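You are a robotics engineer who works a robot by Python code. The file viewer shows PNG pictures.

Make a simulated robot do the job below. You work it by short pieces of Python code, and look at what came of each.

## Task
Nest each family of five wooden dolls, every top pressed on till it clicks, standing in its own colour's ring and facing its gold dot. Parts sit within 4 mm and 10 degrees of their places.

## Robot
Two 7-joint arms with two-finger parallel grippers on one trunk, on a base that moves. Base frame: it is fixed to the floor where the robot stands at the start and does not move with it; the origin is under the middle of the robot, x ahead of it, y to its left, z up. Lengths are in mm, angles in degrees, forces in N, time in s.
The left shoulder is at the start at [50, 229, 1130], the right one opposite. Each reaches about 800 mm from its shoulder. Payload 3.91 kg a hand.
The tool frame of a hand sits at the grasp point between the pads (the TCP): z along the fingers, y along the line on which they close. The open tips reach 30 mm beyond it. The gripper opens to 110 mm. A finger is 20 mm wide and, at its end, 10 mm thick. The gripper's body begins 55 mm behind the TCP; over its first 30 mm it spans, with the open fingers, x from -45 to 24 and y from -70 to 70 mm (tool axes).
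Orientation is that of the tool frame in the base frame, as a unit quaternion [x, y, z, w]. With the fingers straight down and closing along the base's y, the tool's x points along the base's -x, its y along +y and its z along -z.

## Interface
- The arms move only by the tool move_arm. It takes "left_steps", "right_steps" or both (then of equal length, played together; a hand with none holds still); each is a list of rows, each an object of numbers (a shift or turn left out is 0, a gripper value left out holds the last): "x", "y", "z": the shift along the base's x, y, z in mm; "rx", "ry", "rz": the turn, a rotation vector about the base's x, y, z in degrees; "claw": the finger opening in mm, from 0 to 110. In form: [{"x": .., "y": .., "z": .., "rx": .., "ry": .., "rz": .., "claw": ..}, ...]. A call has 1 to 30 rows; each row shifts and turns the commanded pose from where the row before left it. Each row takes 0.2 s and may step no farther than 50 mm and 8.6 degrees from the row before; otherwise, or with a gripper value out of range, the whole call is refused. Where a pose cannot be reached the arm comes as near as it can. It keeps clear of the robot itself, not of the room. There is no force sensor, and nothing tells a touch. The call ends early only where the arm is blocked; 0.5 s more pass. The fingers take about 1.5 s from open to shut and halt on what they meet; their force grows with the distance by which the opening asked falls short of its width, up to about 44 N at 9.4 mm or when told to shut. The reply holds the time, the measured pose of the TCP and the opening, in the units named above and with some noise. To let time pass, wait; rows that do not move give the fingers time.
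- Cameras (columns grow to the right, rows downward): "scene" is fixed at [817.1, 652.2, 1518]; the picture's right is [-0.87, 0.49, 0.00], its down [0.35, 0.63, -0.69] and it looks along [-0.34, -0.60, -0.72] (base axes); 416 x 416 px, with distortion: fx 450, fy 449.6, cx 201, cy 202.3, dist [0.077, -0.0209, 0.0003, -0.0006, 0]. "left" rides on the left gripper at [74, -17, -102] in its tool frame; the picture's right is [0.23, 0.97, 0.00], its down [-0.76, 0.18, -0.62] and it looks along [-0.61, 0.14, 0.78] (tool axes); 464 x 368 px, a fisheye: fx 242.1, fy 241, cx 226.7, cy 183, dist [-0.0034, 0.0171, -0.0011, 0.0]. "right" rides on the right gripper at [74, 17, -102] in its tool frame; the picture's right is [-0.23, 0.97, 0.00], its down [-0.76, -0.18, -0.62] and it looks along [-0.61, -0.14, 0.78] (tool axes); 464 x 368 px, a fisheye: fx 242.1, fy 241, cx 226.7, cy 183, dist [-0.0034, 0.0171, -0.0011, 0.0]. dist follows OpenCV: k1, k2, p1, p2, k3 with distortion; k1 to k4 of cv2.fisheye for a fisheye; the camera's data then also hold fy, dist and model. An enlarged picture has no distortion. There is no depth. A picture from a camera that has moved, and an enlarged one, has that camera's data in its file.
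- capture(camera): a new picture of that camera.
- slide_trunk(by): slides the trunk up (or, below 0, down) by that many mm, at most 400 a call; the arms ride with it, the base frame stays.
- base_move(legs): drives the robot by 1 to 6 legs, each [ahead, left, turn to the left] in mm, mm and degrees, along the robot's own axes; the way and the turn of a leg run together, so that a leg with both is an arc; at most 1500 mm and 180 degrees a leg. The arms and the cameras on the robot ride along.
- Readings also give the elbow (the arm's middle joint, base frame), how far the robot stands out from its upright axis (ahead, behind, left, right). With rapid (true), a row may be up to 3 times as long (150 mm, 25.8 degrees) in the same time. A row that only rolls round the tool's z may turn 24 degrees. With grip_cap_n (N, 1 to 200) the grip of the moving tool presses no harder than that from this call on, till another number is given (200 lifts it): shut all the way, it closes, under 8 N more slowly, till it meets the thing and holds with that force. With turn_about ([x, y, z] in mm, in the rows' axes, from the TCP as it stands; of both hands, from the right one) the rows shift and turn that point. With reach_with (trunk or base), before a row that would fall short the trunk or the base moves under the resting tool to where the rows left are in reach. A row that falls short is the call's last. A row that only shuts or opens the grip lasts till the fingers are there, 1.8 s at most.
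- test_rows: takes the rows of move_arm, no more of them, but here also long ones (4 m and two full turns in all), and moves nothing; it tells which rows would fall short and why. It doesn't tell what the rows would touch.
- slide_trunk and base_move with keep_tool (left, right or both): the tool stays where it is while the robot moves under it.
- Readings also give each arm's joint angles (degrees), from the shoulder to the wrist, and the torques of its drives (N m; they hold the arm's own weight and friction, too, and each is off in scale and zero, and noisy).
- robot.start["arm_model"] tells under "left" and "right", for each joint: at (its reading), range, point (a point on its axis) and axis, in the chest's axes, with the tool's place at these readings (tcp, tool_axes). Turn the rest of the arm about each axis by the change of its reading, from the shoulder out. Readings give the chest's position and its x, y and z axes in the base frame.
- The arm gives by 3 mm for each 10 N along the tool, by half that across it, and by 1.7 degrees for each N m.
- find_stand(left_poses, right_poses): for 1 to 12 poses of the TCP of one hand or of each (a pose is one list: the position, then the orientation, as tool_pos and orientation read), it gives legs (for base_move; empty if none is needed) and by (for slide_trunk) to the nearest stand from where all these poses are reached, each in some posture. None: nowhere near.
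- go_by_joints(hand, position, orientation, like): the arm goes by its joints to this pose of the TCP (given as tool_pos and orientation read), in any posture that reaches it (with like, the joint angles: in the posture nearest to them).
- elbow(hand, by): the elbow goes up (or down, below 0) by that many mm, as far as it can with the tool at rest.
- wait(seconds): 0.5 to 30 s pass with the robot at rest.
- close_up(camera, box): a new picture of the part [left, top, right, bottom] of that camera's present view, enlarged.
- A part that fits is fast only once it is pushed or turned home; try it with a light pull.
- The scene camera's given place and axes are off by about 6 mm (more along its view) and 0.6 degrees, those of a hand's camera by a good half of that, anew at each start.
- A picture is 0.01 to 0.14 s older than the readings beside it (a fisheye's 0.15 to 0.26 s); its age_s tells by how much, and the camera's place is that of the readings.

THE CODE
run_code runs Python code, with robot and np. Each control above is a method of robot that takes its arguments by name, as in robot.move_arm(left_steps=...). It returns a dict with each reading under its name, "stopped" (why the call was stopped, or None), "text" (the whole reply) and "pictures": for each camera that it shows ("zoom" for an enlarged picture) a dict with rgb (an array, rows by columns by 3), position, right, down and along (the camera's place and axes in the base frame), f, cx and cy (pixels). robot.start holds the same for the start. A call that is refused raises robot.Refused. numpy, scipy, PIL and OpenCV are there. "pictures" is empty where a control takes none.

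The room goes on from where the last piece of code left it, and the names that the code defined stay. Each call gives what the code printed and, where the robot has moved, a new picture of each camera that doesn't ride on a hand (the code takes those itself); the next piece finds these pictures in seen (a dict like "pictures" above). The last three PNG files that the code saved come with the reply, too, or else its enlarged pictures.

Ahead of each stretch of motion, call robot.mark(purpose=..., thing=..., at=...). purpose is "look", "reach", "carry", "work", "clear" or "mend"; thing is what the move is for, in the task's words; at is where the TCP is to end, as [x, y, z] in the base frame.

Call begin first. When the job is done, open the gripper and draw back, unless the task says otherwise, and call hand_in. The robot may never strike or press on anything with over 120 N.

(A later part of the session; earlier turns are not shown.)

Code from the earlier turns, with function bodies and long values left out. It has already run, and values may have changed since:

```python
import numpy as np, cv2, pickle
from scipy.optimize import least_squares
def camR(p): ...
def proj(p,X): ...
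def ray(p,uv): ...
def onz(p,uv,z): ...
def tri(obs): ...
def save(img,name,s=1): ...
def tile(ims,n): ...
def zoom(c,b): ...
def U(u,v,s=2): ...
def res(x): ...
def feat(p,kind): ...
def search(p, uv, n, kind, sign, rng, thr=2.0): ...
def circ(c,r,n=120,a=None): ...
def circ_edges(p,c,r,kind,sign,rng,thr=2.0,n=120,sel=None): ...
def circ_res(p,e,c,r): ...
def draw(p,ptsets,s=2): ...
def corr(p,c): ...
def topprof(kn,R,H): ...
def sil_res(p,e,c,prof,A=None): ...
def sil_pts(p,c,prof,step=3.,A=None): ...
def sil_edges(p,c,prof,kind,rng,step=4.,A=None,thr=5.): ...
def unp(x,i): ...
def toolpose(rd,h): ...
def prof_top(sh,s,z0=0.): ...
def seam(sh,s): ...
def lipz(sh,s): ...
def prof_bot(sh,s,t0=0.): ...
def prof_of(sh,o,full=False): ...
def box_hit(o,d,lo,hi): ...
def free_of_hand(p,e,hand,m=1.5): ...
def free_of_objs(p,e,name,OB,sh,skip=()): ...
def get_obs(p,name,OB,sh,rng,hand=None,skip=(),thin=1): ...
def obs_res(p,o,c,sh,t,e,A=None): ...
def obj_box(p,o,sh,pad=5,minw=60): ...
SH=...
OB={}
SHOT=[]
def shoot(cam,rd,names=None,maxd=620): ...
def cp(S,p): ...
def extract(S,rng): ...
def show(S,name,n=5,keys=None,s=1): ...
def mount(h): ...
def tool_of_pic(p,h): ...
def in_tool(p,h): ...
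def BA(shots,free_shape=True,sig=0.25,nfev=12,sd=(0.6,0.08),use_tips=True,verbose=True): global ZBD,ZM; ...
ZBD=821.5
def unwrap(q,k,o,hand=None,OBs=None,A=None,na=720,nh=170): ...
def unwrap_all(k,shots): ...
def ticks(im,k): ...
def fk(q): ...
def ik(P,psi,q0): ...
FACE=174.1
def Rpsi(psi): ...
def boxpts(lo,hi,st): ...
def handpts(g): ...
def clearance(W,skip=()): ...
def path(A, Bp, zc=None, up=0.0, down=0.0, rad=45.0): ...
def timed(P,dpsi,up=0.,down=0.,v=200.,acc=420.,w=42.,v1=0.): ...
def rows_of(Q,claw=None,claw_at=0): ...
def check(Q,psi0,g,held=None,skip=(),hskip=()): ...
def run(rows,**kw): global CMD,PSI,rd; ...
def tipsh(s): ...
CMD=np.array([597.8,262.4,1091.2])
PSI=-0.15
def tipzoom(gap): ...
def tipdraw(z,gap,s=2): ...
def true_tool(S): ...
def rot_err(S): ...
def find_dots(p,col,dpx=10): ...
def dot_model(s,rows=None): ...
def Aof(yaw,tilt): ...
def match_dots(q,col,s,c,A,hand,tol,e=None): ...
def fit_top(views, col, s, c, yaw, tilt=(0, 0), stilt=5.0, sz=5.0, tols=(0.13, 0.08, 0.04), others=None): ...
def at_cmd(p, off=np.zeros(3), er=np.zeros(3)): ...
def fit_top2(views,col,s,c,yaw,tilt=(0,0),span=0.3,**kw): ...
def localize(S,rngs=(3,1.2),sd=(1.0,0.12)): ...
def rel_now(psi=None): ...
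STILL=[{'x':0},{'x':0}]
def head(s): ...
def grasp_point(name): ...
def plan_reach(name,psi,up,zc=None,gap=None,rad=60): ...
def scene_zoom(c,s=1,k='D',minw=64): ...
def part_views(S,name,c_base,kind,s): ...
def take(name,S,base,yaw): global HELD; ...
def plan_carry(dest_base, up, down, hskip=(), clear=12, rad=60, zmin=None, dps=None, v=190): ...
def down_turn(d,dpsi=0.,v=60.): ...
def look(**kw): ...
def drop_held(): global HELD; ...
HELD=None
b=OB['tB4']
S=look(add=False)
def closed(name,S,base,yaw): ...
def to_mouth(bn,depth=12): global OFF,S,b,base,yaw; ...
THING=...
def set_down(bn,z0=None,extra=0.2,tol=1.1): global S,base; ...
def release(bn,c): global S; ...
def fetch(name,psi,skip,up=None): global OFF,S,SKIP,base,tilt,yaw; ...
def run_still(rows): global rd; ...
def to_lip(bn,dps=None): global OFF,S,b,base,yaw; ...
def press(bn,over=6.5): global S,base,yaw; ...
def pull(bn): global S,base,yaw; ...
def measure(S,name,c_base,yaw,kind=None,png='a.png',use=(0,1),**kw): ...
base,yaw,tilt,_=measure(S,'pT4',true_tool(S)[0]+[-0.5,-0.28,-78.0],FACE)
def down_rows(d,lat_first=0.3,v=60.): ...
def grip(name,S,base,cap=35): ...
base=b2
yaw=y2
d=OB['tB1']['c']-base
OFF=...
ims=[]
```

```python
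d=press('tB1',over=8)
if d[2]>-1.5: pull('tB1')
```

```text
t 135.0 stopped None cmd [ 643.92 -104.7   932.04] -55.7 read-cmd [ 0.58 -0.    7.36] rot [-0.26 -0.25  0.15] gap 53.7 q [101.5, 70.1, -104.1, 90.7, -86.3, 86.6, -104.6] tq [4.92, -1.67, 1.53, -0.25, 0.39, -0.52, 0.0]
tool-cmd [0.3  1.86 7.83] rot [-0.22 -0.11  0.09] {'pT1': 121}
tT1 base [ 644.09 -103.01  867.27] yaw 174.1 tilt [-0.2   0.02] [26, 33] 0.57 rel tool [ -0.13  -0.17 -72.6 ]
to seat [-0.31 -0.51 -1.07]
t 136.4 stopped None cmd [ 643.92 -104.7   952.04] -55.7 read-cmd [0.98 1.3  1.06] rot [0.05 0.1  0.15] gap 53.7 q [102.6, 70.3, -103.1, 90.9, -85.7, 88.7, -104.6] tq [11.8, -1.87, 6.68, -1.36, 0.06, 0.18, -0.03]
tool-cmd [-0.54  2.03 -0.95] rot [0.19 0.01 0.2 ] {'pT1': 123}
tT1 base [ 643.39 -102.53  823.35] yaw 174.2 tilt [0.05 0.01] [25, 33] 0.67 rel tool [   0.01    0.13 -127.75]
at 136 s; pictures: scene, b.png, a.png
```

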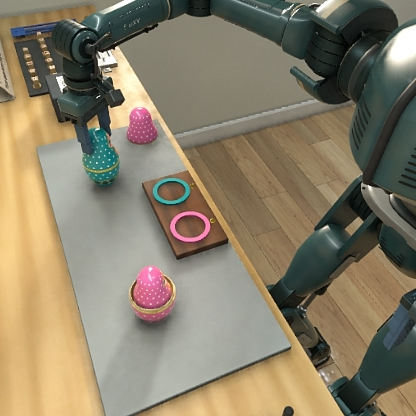

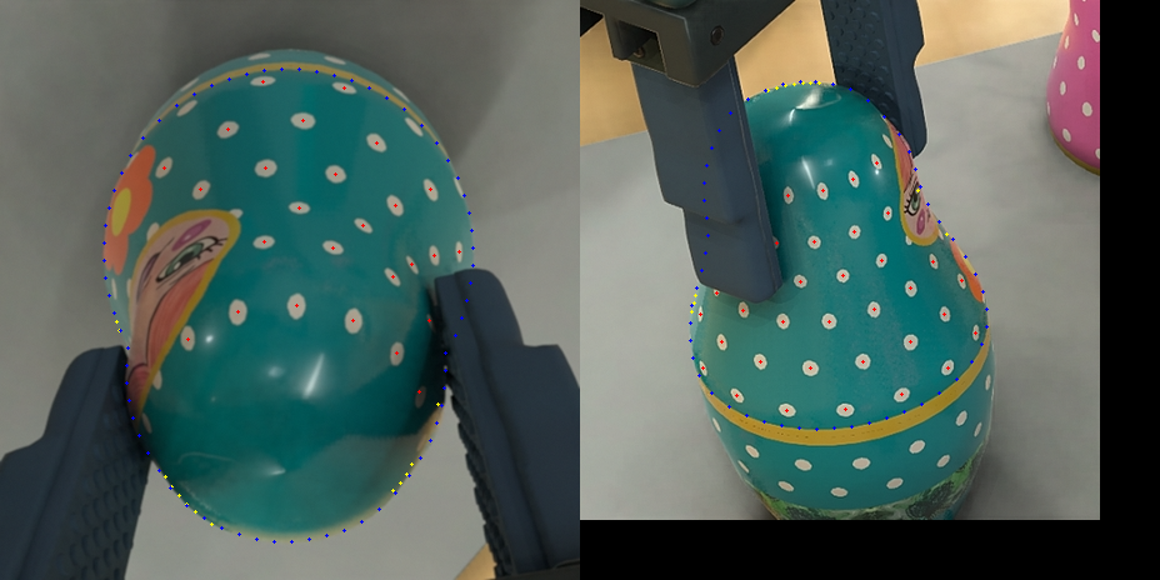

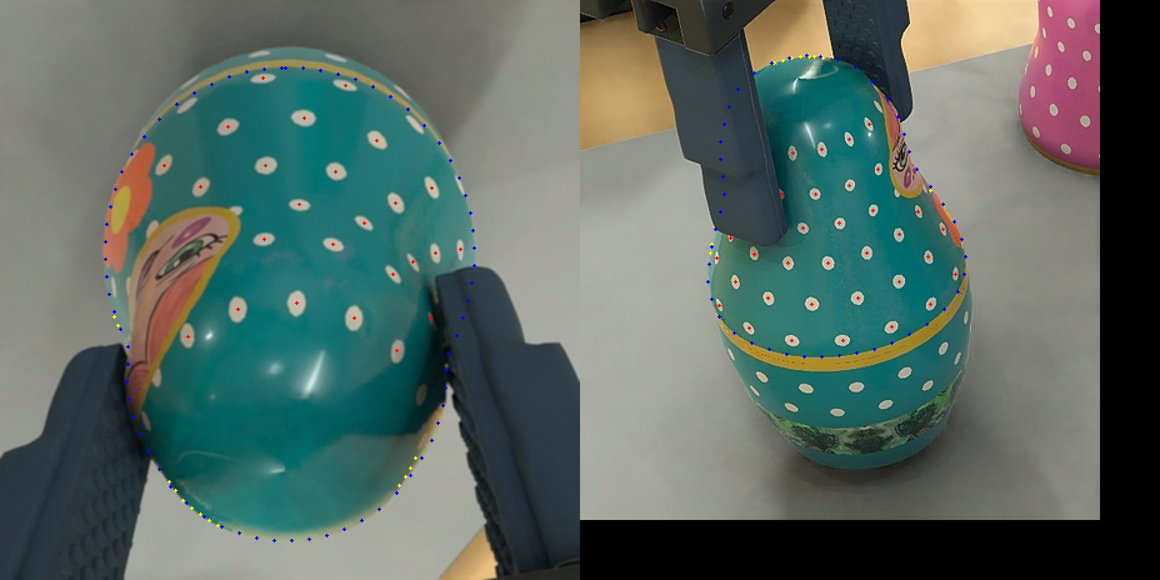

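```python
closed('tT1',S,base,yaw)
def to_ring(rn):
    global S,base,yaw,b,OFF
    b=OB[rn]; name=HELD['name']
    Q,ok=plan_carry(b['c']+[0,0,10.],12,5,hskip=[rn],rad=35,zmin=CMD[2]+30,v=160)
    print('base height along the way',(Q[:,2]+OFF[2]+HELD['rel'][2]-ZBD).round(0),np.linalg.norm(Q[:,:2]-Q[0,:2],axis=1).round(0))
    if not ok: return
    robot.mark(purpose='carry',thing=THING[name]+' doll',at=[float(v) for v in b['c']-HELD['rel']])
    run(rows_of(Q)+STILL)
    S=look(); base,yaw,tilt,_=measure(S,name,true_tool(S)[0]+rel_now(),FACE); show(S,'c.png',4)
    HELD.update(rel=base-true_tool(S)[0],psi=PSI,yaw=yaw); OFF=true_tool(S)[0]-CMD
    print('to ring floor',b['c']+[0,0,0.5]-base)
OFF=np.array([-0.5,1.8,-1.0])
to_ring('tR')
z=scene_zoom(OB['tR']['c'],1,'B',minw=64); save(z['rgb'],'b.png',2)
```

```text
rows 9 zc 982 turn -0.1 psi end -55.8 clear ((102.7, 'tR', 9.0), (41.7, 'pR', 9.0))
every row is in reach
base height along the way [-4.  4. 22. 26. 26. 26. 26. 23. 16. 10.] [  0.   0.   9.  39.  69.  99. 128. 149. 159. 159.]
t 138.7 stopped None cmd [534.5   10.85 966.19] -55.8 read-cmd [ 0.1   0.75 -0.89] rot [0.05 0.1  0.29] gap 53.7 q [104.5, 77.0, -100.3, 125.8, -85.0, 91.1, -76.1] tq [8.75, -1.1, 5.76, -1.38, 0.02, 0.15, -0.05]
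tool-cmd [ 0.55  1.73 -0.97] rot [0.24 0.06 0.23] {'pR': 70, 'tR': 23}
tT1 base [534.81  12.85 837.39] yaw 174.1 tilt [0.11 0.09] [26, 33] 0.49 rel tool [  -0.25    0.27 -127.83]
to ring floor [-0.79 -0.07 -9.45]
at 139 s; pictures: scene, a.png, c.png, b.png
```

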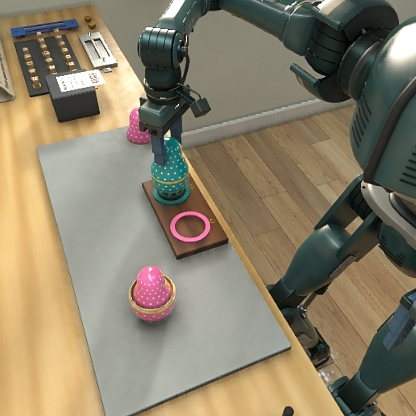

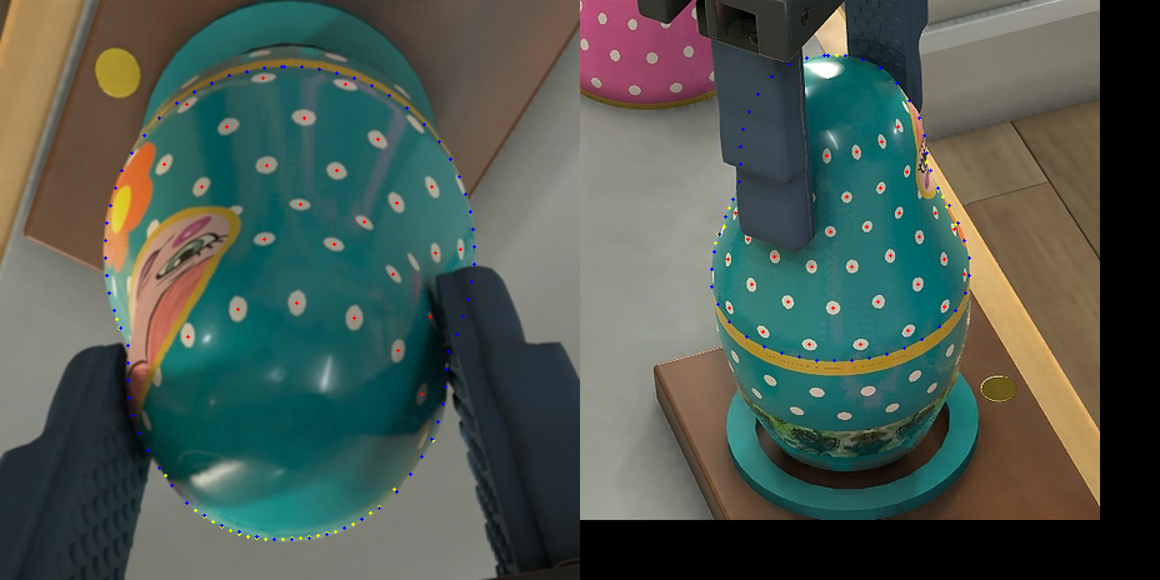

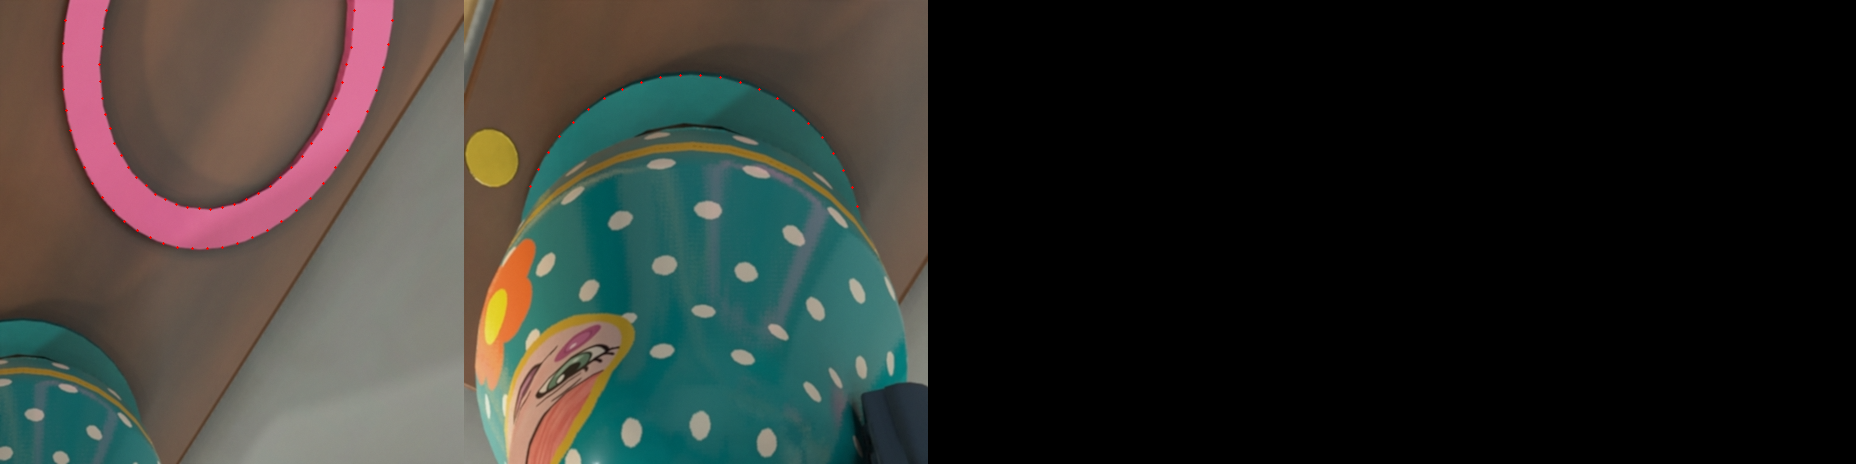

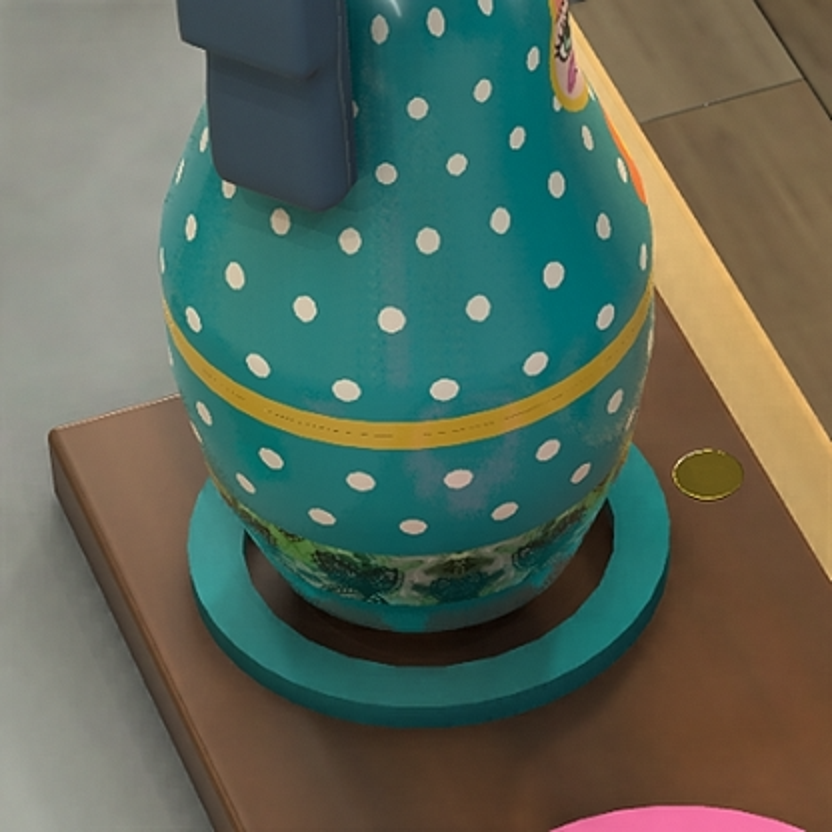

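```python
def into_ring(rn,extra=-1.0):
    global S,base,yaw
    b=OB[rn]; name=HELD['name']; d=b['c']+[0,0,0.5+extra]-base
    run(down_rows(d,v=25.)+STILL)
    S=look(add=False); base,yaw,tilt,_=measure(S,name,true_tool(S)[0]+rel_now(),FACE,png='b.png'); d=base-b['c']; print('off ring',d,'sink short by',true_tool(S)[0]-CMD-OFF)
    return d
d=into_ring('tR')
z=scene_zoom(OB['tR']['c'],1,'B',minw=64); save(z['rgb'],'c.png',2)
```

```text
t 140.0 stopped None cmd [533.71  10.77 955.74] -55.8 read-cmd [0.99 0.03 1.76] rot [0.15 0.05 0.29] gap 53.7 q [103.3, 77.4, -100.9, 126.2, -86.3, 89.9, -76.1] tq [8.05, -1.66, 5.19, -1.25, 0.02, 0.1, 0.01]
tool-cmd [0.22 1.57 0.37] rot [0.11 0.11 0.22] {'pR': 70, 'tR': 22}
tT1 base [533.53  12.48 828.65] yaw 174.1 tilt [-0.01  0.11] [27, 33] 0.46 rel tool [  -0.4     0.14 -127.45]
off ring [-0.48 -0.29  1.21] sink short by [-0.34 -0.16  1.33]
at 140 s; pictures: scene, b.png, c.png
```

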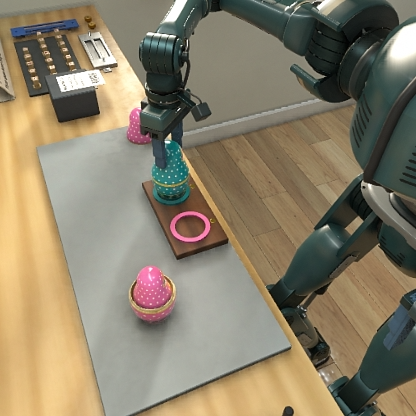

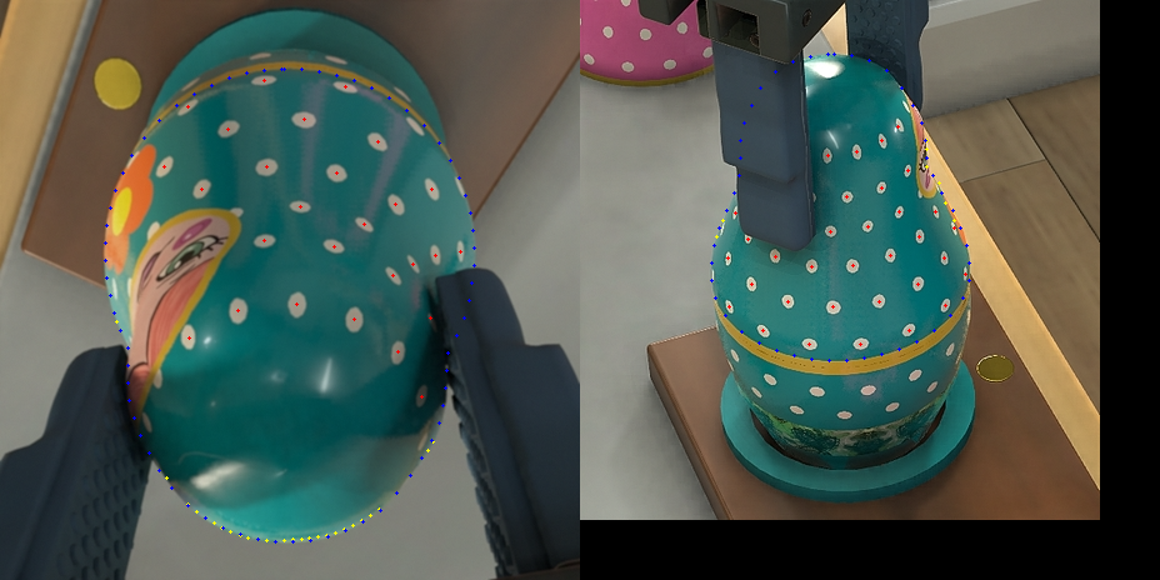

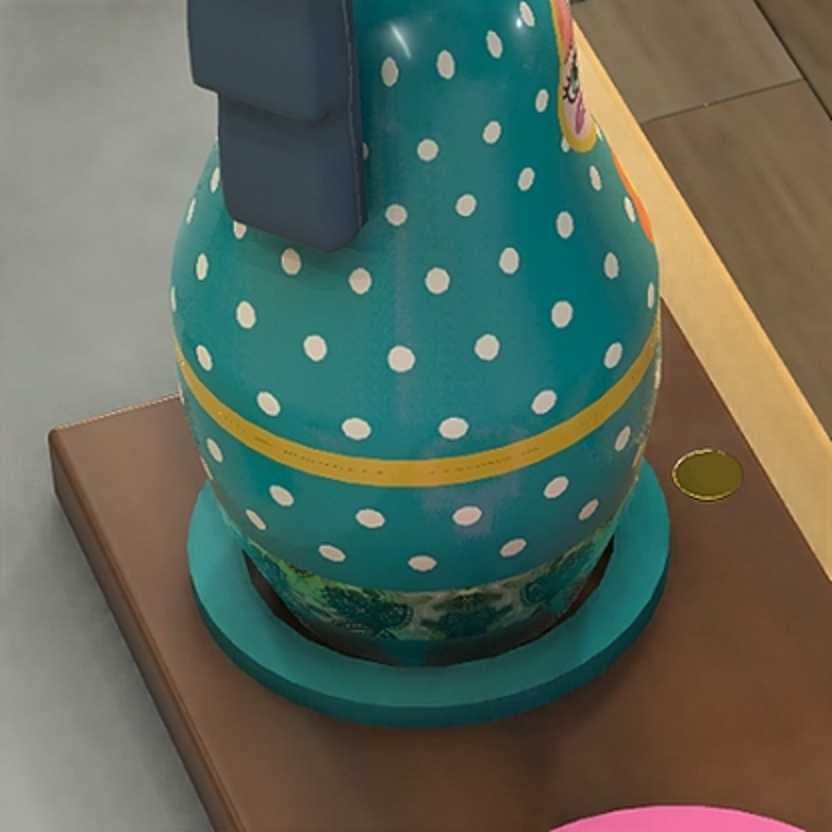

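```python
OB['tR']['hid']=True
release('tR',base.copy())
OFF=np.array([-0.5,1.6,-0.9])
ok=fetch('pT1',-56,['tT1'])
```

```text
t 140.6 stopped None cmd [533.71  10.77 955.74] -55.8 read-cmd [-0.01  1.03  0.66] rot [0.15 0.05 0.29] gap 68.6 q [103.2, 77.4, -100.9, 126.2, -86.5, 89.8, -76.1] tq [8.1, -0.97, 5.42, -1.07, 0.01, 0.11, -0.01]
tool-cmd [-0.11  1.59 -0.75] rot [ 0.14 -0.01  0.14] {'pR': 70}
tT1 base [533.49  12.39 828.46] yaw 174.0 tilt [-0.03 -0.06] [28, 32] 0.72 rel tool [  -0.11    0.02 -126.53]
off centre [-0.52 -0.38  1.01]
rows 12 zc 1002.6333633463702 gap 71 clear all (7.5, 'tT1', 0.0) others (99.7, 'pR', 0.0)
every row is in reach
t 143.5 stopped None cmd [ 501.35 -223.39  885.06] -56.0 read-cmd [ 0.15  0.69 -2.16] rot [ 0.01  0.26 -0.05] gap 70.4 q [99.4, 99.3, -107.5, 100.6, -93.2, 82.3, -122.5] tq [4.97, -1.87, 6.04, -0.87, 0.02, 0.07, 0.02]
tool-cmd [-0.45  1.16 -1.82] rot [-0.03  0.13  0.  ] {'pT1': 145}
pT1 base [ 500.91 -221.75  811.65] yaw 269.1 tilt [-0.03 -0.13] [33, 35] 0.73 rel tool [  0.01   0.48 -71.59]
centre by [0.01 0.48 1.19]
t 144.6 stopped None cmd [ 501.35 -223.39  885.06] -56.0 read-cmd [-0.25  0.19 -0.66] rot [-0.15  0.21 -0.05] gap 53.4 q [99.4, 99.3, -107.4, 100.6, -93.1, 82.4, -122.5] tq [5.26, -1.62, 6.08, -0.73, 0.04, 0.07, -0.02]
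tool-cmd [ 0.29  0.14 -1.02] rot [-0.14  0.07  0.03] {}
pT1 base [ 501.31 -223.38  811.32] yaw 269.1 tilt [0.13 0.12] [32, 21] 1.15 rel tool [ -0.33  -0.12 -72.72]
at 145 s; pictures: scene, a.png, b.png
```

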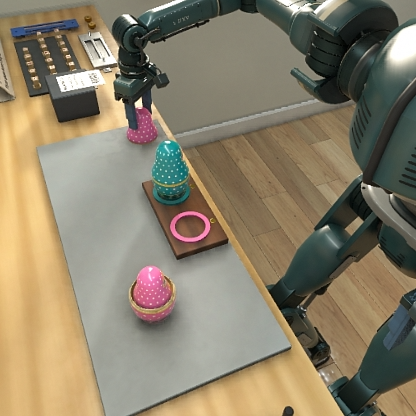

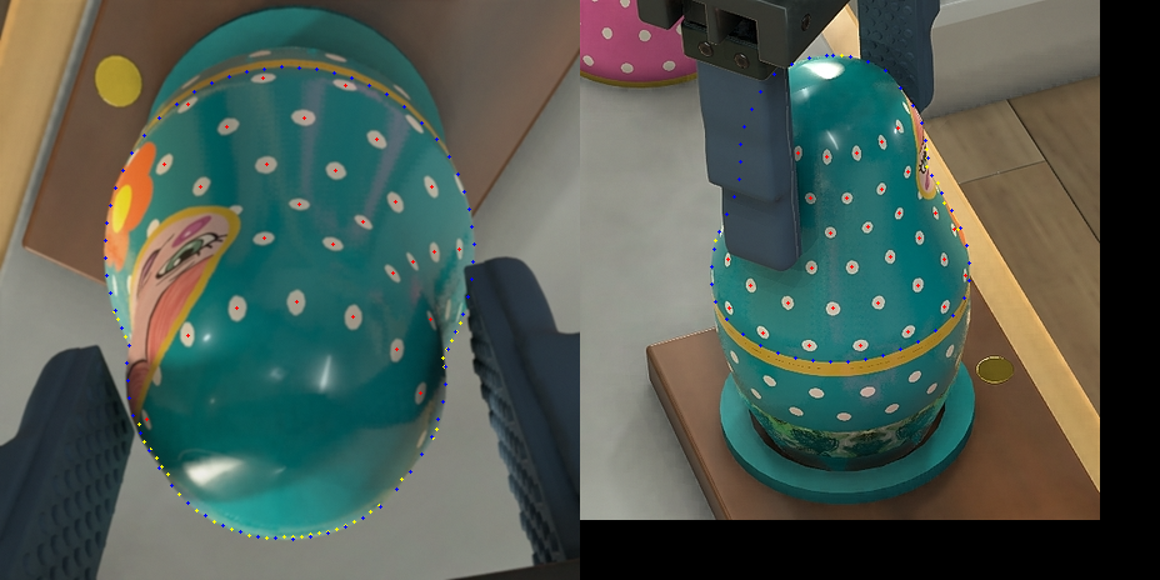

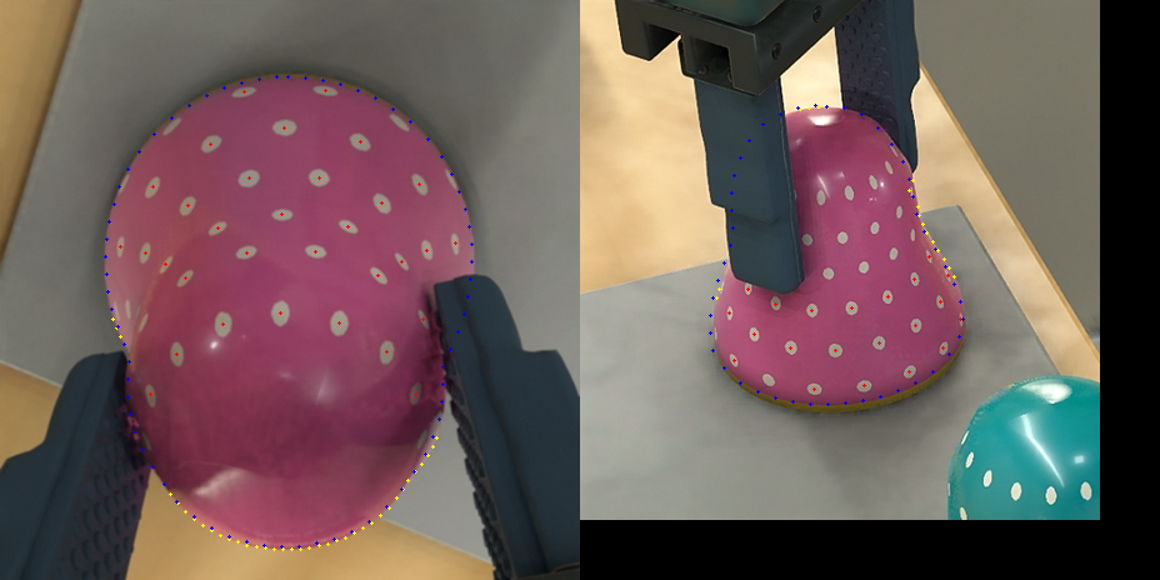

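```python
HELD['rel']=np.array([-0.1,0.2,-72.2]); OFF=np.array([-0.4,2.0,-0.6])
_pc=plan_carry
def plan_carry(*a,**k):
    k.setdefault('clear',20); return _pc(*a,**k)
to_lip('pB1')
```

```text
rows 21 zc 1051 turn -95.0 psi end -151.0 clear ((8.7, 'pT2', 21.0), (21.4, 'tT1', 9.5))
every row is in reach
t 149.3 stopped None cmd [683.4  245.93 947.81] -151.0 read-cmd [ 0.7   0.57 -0.41] rot [ 0.08  0.14 -0.17] gap 53.4 q [100.5, 22.8, -103.2, 86.2, -79.5, 81.7, 32.5] tq [15.71, 0.61, 6.12, -1.84, 0.0, 0.1, -0.04]
tool-cmd [ 1.42  3.07 -1.44] rot [ 0.13  0.16 -0.24] {}
pT1 base [684.88 249.27 874.72] yaw 174.0 tilt [-0.03  0.13] [35, 6] 0.39 rel tool [  0.06   0.28 -71.65]
to seat [-1.68 -1.26 -8.51]
at 149 s; pictures: scene, a.png, c.png
```

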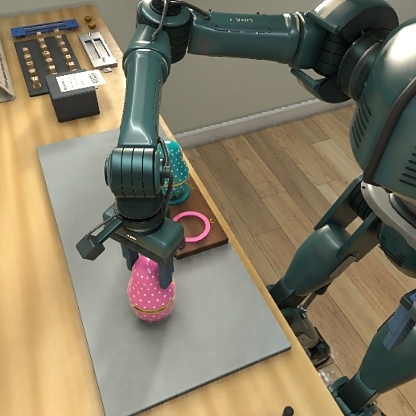

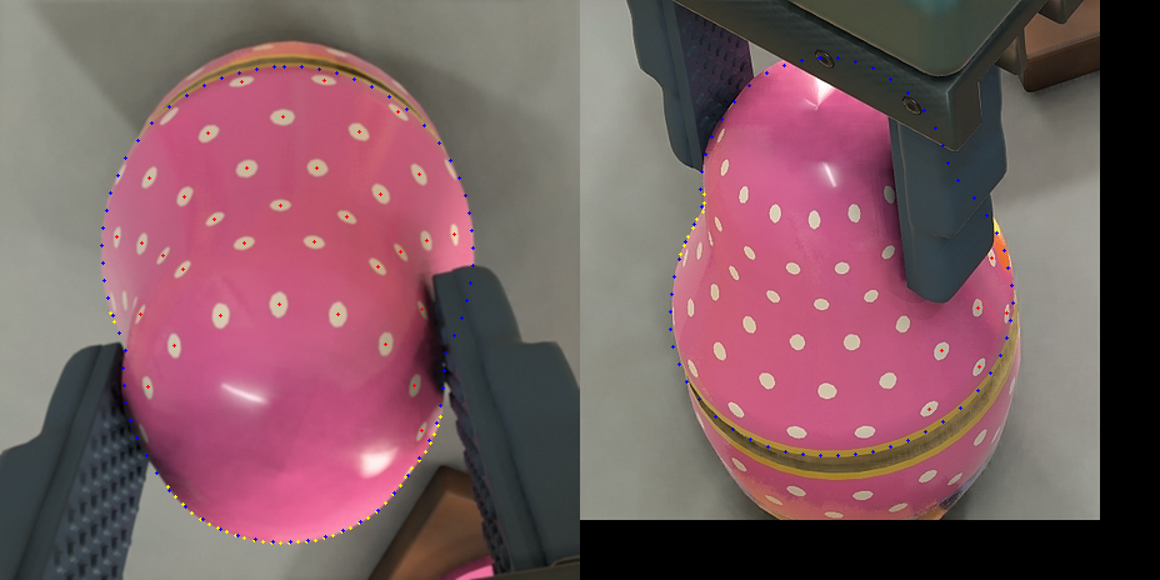

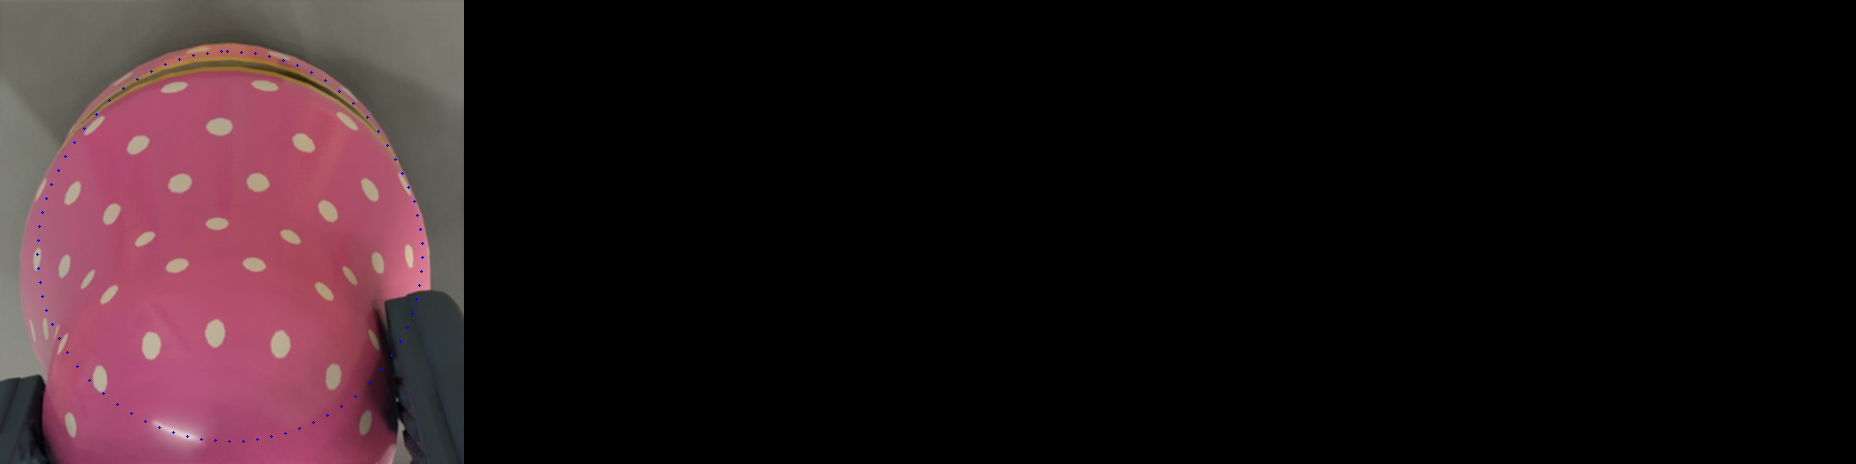

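```python
V=part_views(S,'pT1',base,'T',1); zs=cp(SHOT[0],scene_zoom(OB['pB1']['c']+[0,0,5],1,'D'))
xs,inf=fit_top2([(zs,V[1][1])],'p',1,base,FACE,sz=0.05); print('scene',xs,inf['n'],inf['med']); ims=inf['ims']
xh,inf=fit_top2([V[0]],'p',1,base,FACE,sz=0.3); print('hand',xh,inf['n'],inf['med'])
bc=OB['pB1']['c']; R=SH['R'][0]; gz=bc+[0,0,seam(SH,1)-0.063*R]
def near(q,th): 
    u=(q['position']-bc)[:2]; u/=np.linalg.norm(u); return lambda X:((X[:,:2]-bc[:2])@u)/R>th
es=circ_edges(zs,gz,R,'p',1,3,sel=near(zs,0.45)); r=least_squares(lambda x:circ_res(zs,es,np.r_[x,gz[2]],R),gz[:2],loss='cauchy',f_scale=0.1); print('bottom in scene minus map',r.x-bc[:2],len(es))
qh=V[0][0]; c=gz.copy()
for rng in(9,4,2.5):
    eh=circ_edges(qh,c+[0,0,0.063*R],R,'y',-1,rng,thr=1,n=240,sel=near(qh,0.86)) if False else circ_edges(qh,c,R,'y',-1,rng,thr=1,n=240,sel=near(qh,0.88))
    eh=eh[sil_res(qh,eh,xh[:3],prof_of(SH,OB['pT1'],True))>1.0]
    r=least_squares(lambda x:circ_res(qh,eh,np.r_[x,gz[2]],R),c[:2],loss='cauchy',f_scale=0.1); c=np.r_[r.x,gz[2]]
print('bottom in hand view',c,'minus top',c[:2]-xh[:2],len(eh),'| scene: bottom minus top',bc[:2]-xs[:2])
ds=xs[:3]-zs['position']; dh=gz+[35,20,0]-qh['position']; print('scene ray per mm z',ds/ds[2])
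save(tile([draw(zs,[(es,(255,0,0))],2),draw(qh,[(eh,(255,0,0))],2)],2),'a.png'); save(S['p']['rgb'],'b.png',2); save(ims[0],'c.png',2)
```

```text
scene [683.89 248.   874.71 174.01  -0.06  -0.02] [36] 0.3257358845526322
hand [684.96 249.33 874.71 173.93   0.     0.05] [34] 0.3821418566958994
bottom in scene minus map [0. 0.] 43
bottom in hand view [684.65 249.2  863.76] minus top [-0.3  -0.13] 44 | scene: bottom minus top [-0.68  0.01]
scene ray per mm z [0.21 0.63 1.  ]
at 149 s; pictures: a.png, b.png, c.png
```

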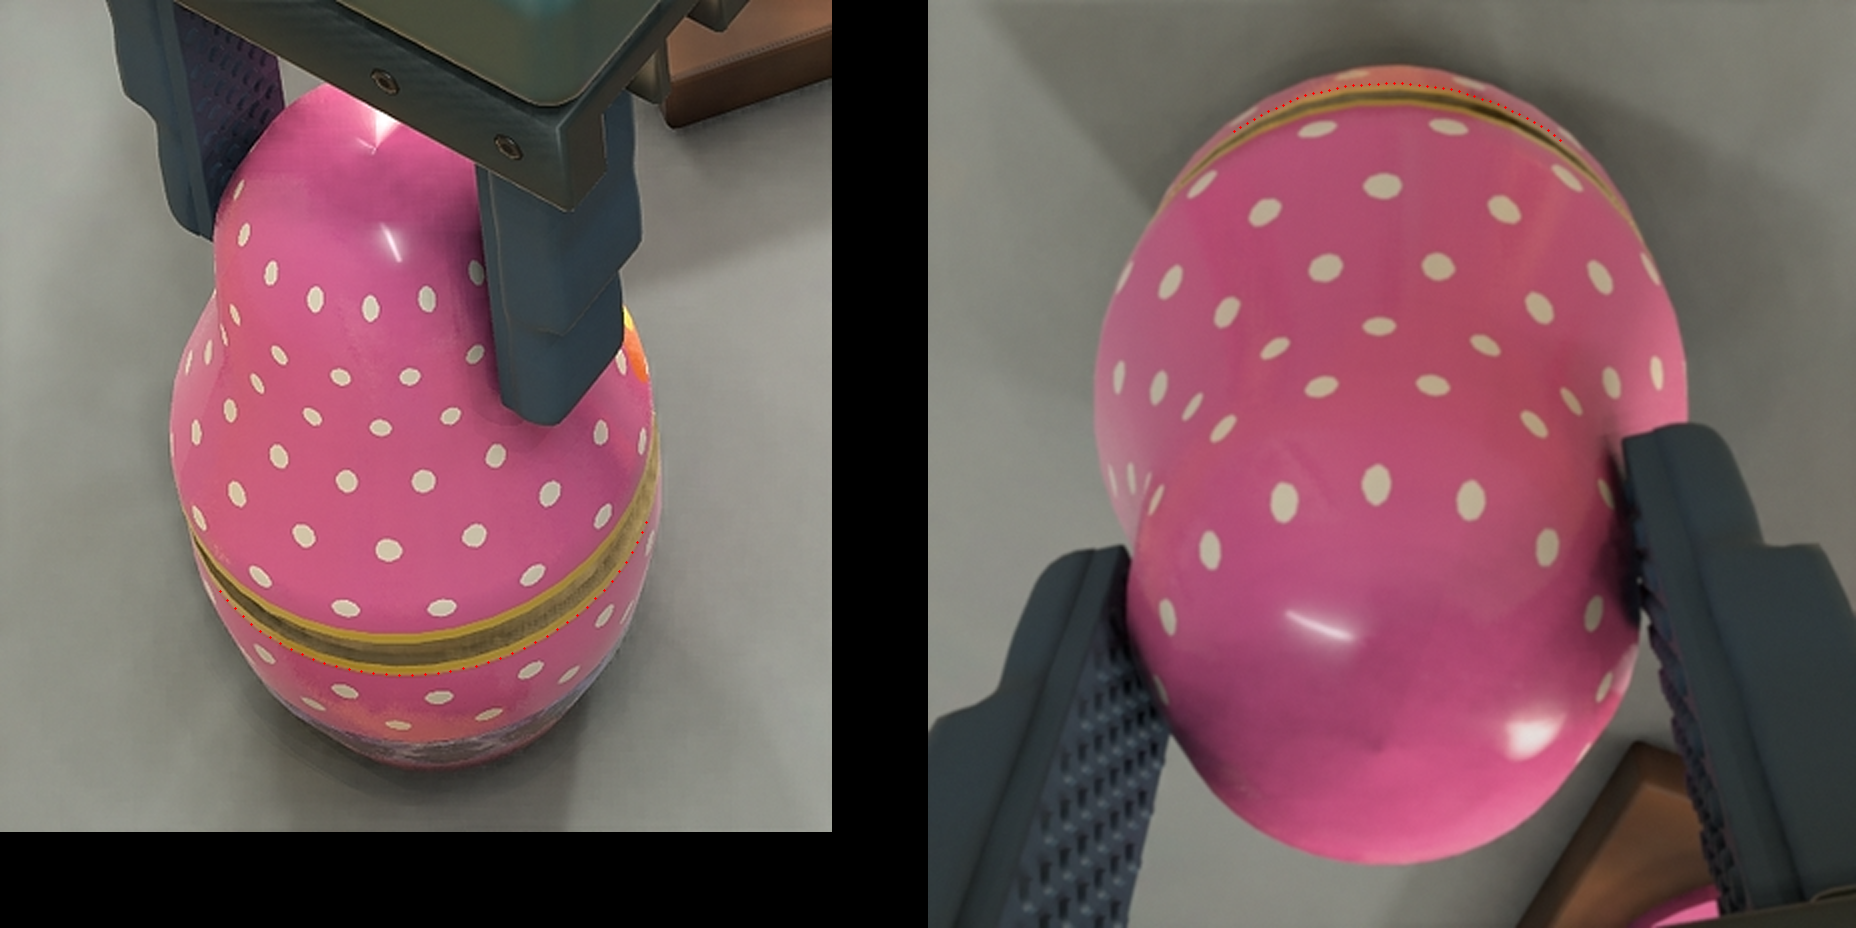

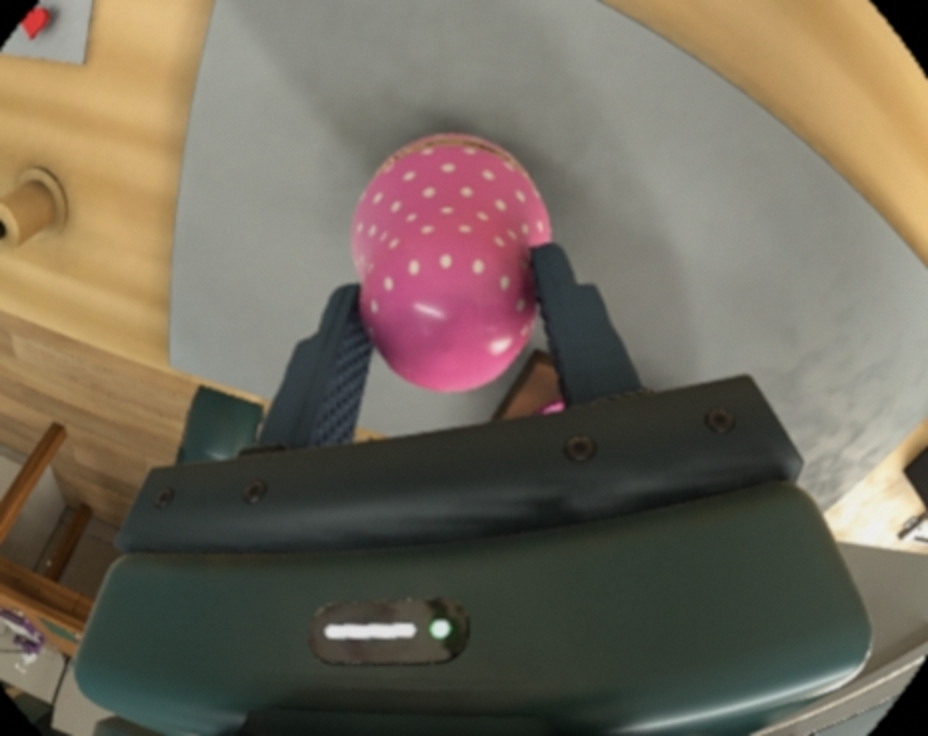

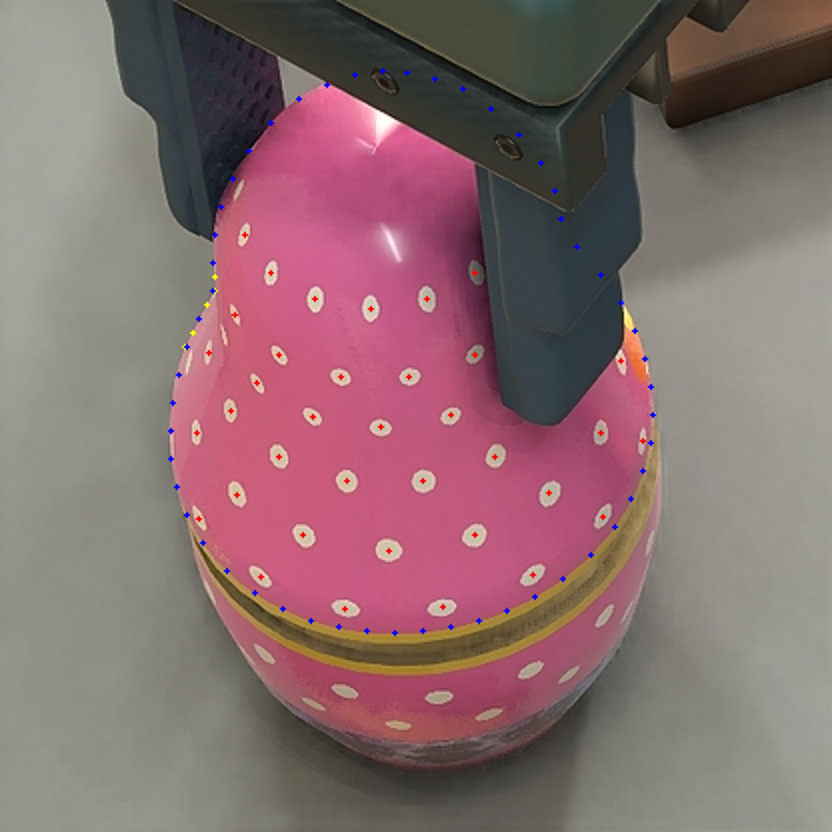

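```python
for az in(151.5,174,196.5):
    a=np.radians(az); print(az,proj(zs,xs[:3]+[0.93*R*np.cos(a),0.93*R*np.sin(a),0.37*R])[0]*2)
a=np.radians(174); good=np.linalg.norm(proj(zs,xs[:3]+[0.93*R*np.cos(a),0.93*R*np.sin(a),0.37*R])[0]*2-[631,318])<15
if good:
    base=np.array([bc[0]+0.7,bc[1]+0.25,874.7]); yaw=174.0
    d=press('pB1',over=8)
    if d[2]>-2.2: pull('pB1')
```

```text
151.5 [631.48 377.63]
174 [617.72 305.83]
196.5 [572.84 246.51]
at 149 s; pictures: none, as the robot has not moved
```

```python
base=np.array([bc[0]+0.7,bc[1]+0.25,874.7]); yaw=174.0
d=press('pB1',over=8)
zs=scene_zoom(OB['pB1']['c'],1,'D'); save(zs['rgb'],'c.png',2)
if d[2]>-2.2: pull('pB1')
```

```text
t 151.2 stopped None cmd [682.7  245.68 931.32] -151.0 read-cmd [0.8  1.82 8.08] rot [ 0.31 -0.28 -0.28] gap 53.4 q [99.7, 23.0, -103.5, 86.6, -80.5, 80.6, 32.8] tq [9.16, 0.2, 1.7, -0.94, -0.03, -0.02, 0.02]
tool-cmd [0.57 1.92 8.74] rot [ 0.25 -0.2  -0.23] {}
pT1 base [683.07 247.95 866.72] yaw 173.9 tilt [-0.04 -0.09] [35, 36] 0.84 rel tool [ -0.21   0.35 -73.34]
to seat [ 0.14  0.06 -0.51]
t 152.5 stopped None cmd [682.7  245.68 951.32] -151.0 read-cmd [ 0.9   2.22 -1.92] rot [-0.03  0.11 -0.14] gap 53.4 q [101.9, 22.6, -104.2, 86.3, -78.2, 81.3, 32.3] tq [15.92, 0.32, 6.37, -2.3, -0.04, 0.06, -0.01]
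tool-cmd [ 0.58  2.61 -1.84] rot [ 0.07  0.08 -0.24] {}
pT1 base [682.9  248.05 823.07] yaw 174.1 tilt [-0.29  0.34] [32, 36] 0.38 rel tool [  -0.38   -0.24 -126.41]
at 153 s; pictures: scene, b.png, c.png, a.png
```

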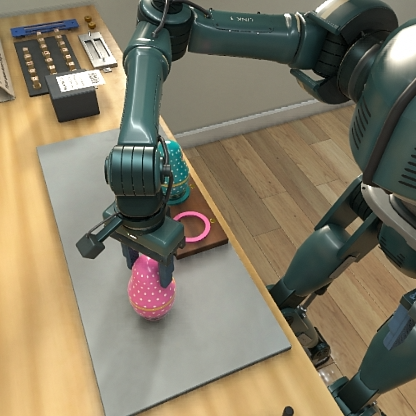

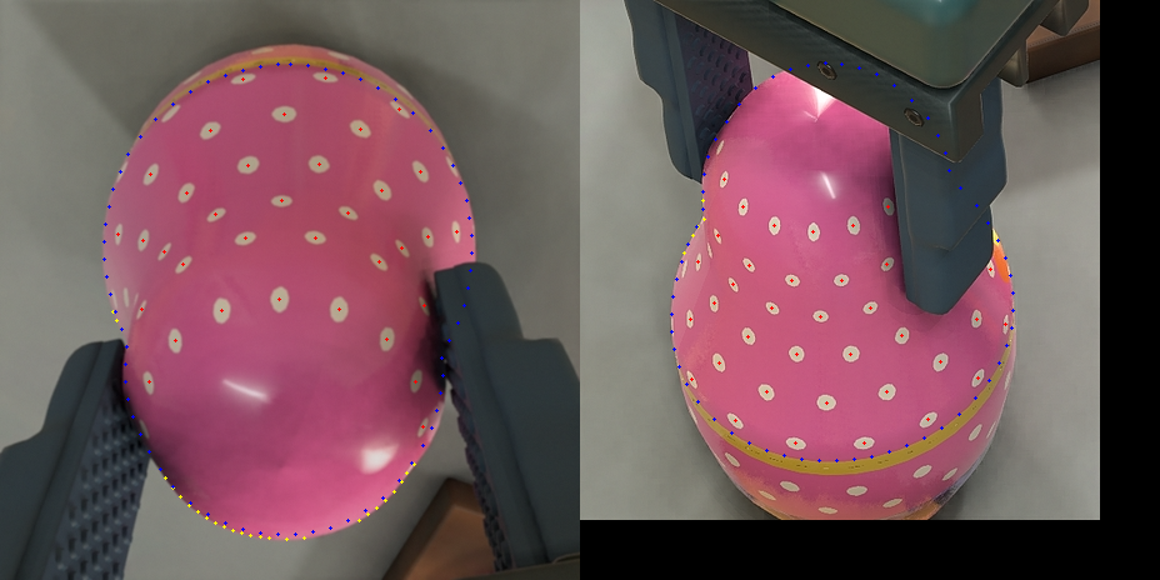

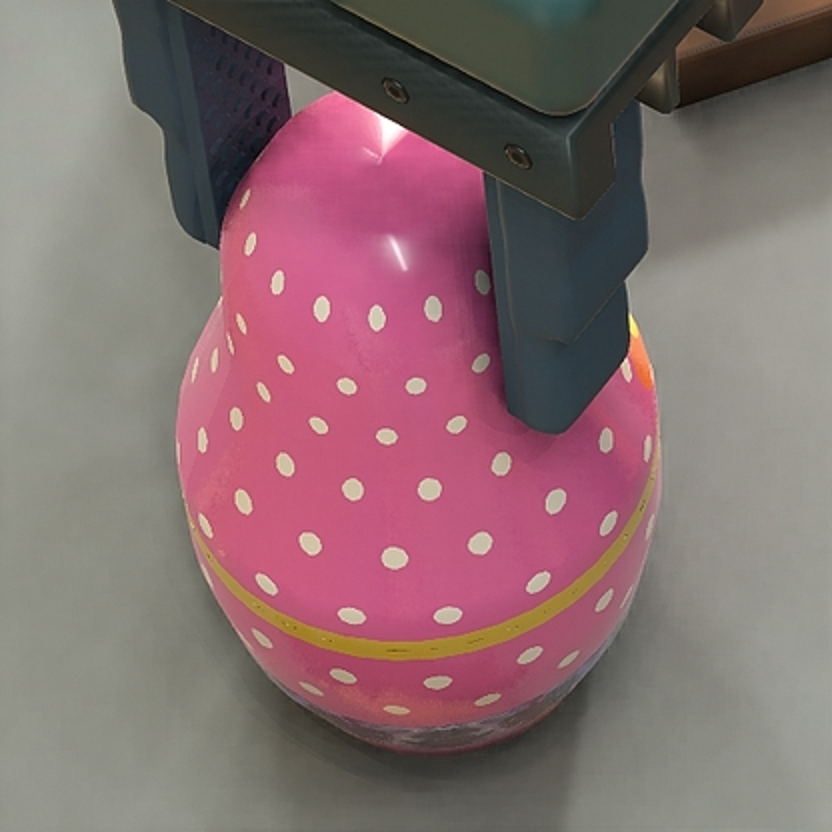

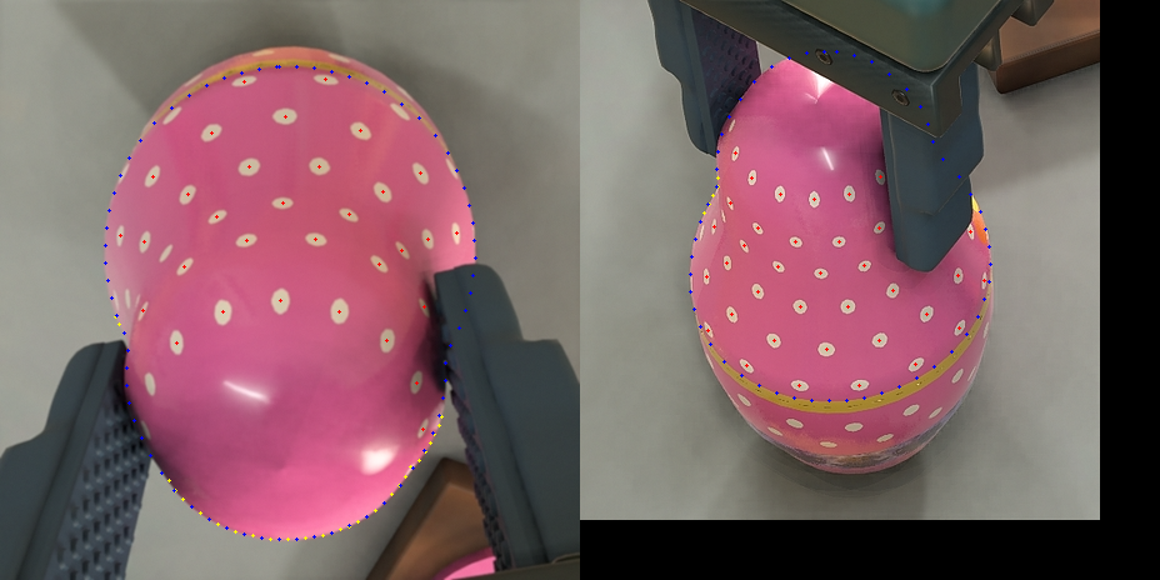

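```python
closed('pT1',S,base,yaw); HELD['rel']=np.array([-0.1,0.1,-126.8]); OFF=np.array([0.,1.6,-1.0])
plan_carry=_pc
to_ring('pR')
z=scene_zoom(OB['pR']['c'],1,'B',minw=64); save(z['rgb'],'b.png',2)
```

```text
rows 10 zc 981 turn 0.0 psi end -151.0 clear ((47.5, 'tT1', 10.0), (33.2, 'tT1', 9.5))
every row is in reach
base height along the way [-4.  4. 22. 26. 26. 26. 26. 26. 24. 15. 10.] [  0.   0.   9.  38.  67.  97. 127. 155. 176. 185. 185.]
t 155.1 stopped None cmd [545.84 120.54 965.24] -151.0 read-cmd [ 2.06 -0.84 -0.94] rot [ 0.11  0.03 -0.19] gap 53.4 q [108.5, 55.9, -105.8, 125.7, -81.7, 83.8, 38.8] tq [10.47, -0.47, 5.59, -1.51, -0.05, 0.01, -0.01]
tool-cmd [ 1.21  1.36 -1.33] rot [ 0.02  0.17 -0.23] {'pR': 25}
pT1 base [546.61 121.63 837.29] yaw 174.0 tilt [-0.29  0.34] [33, 39] 0.47 rel tool [  -0.43   -0.26 -126.62]
to ring floor [-0.87  0.6  -9.35]
at 155 s; pictures: scene, a.png, c.png, b.png
```

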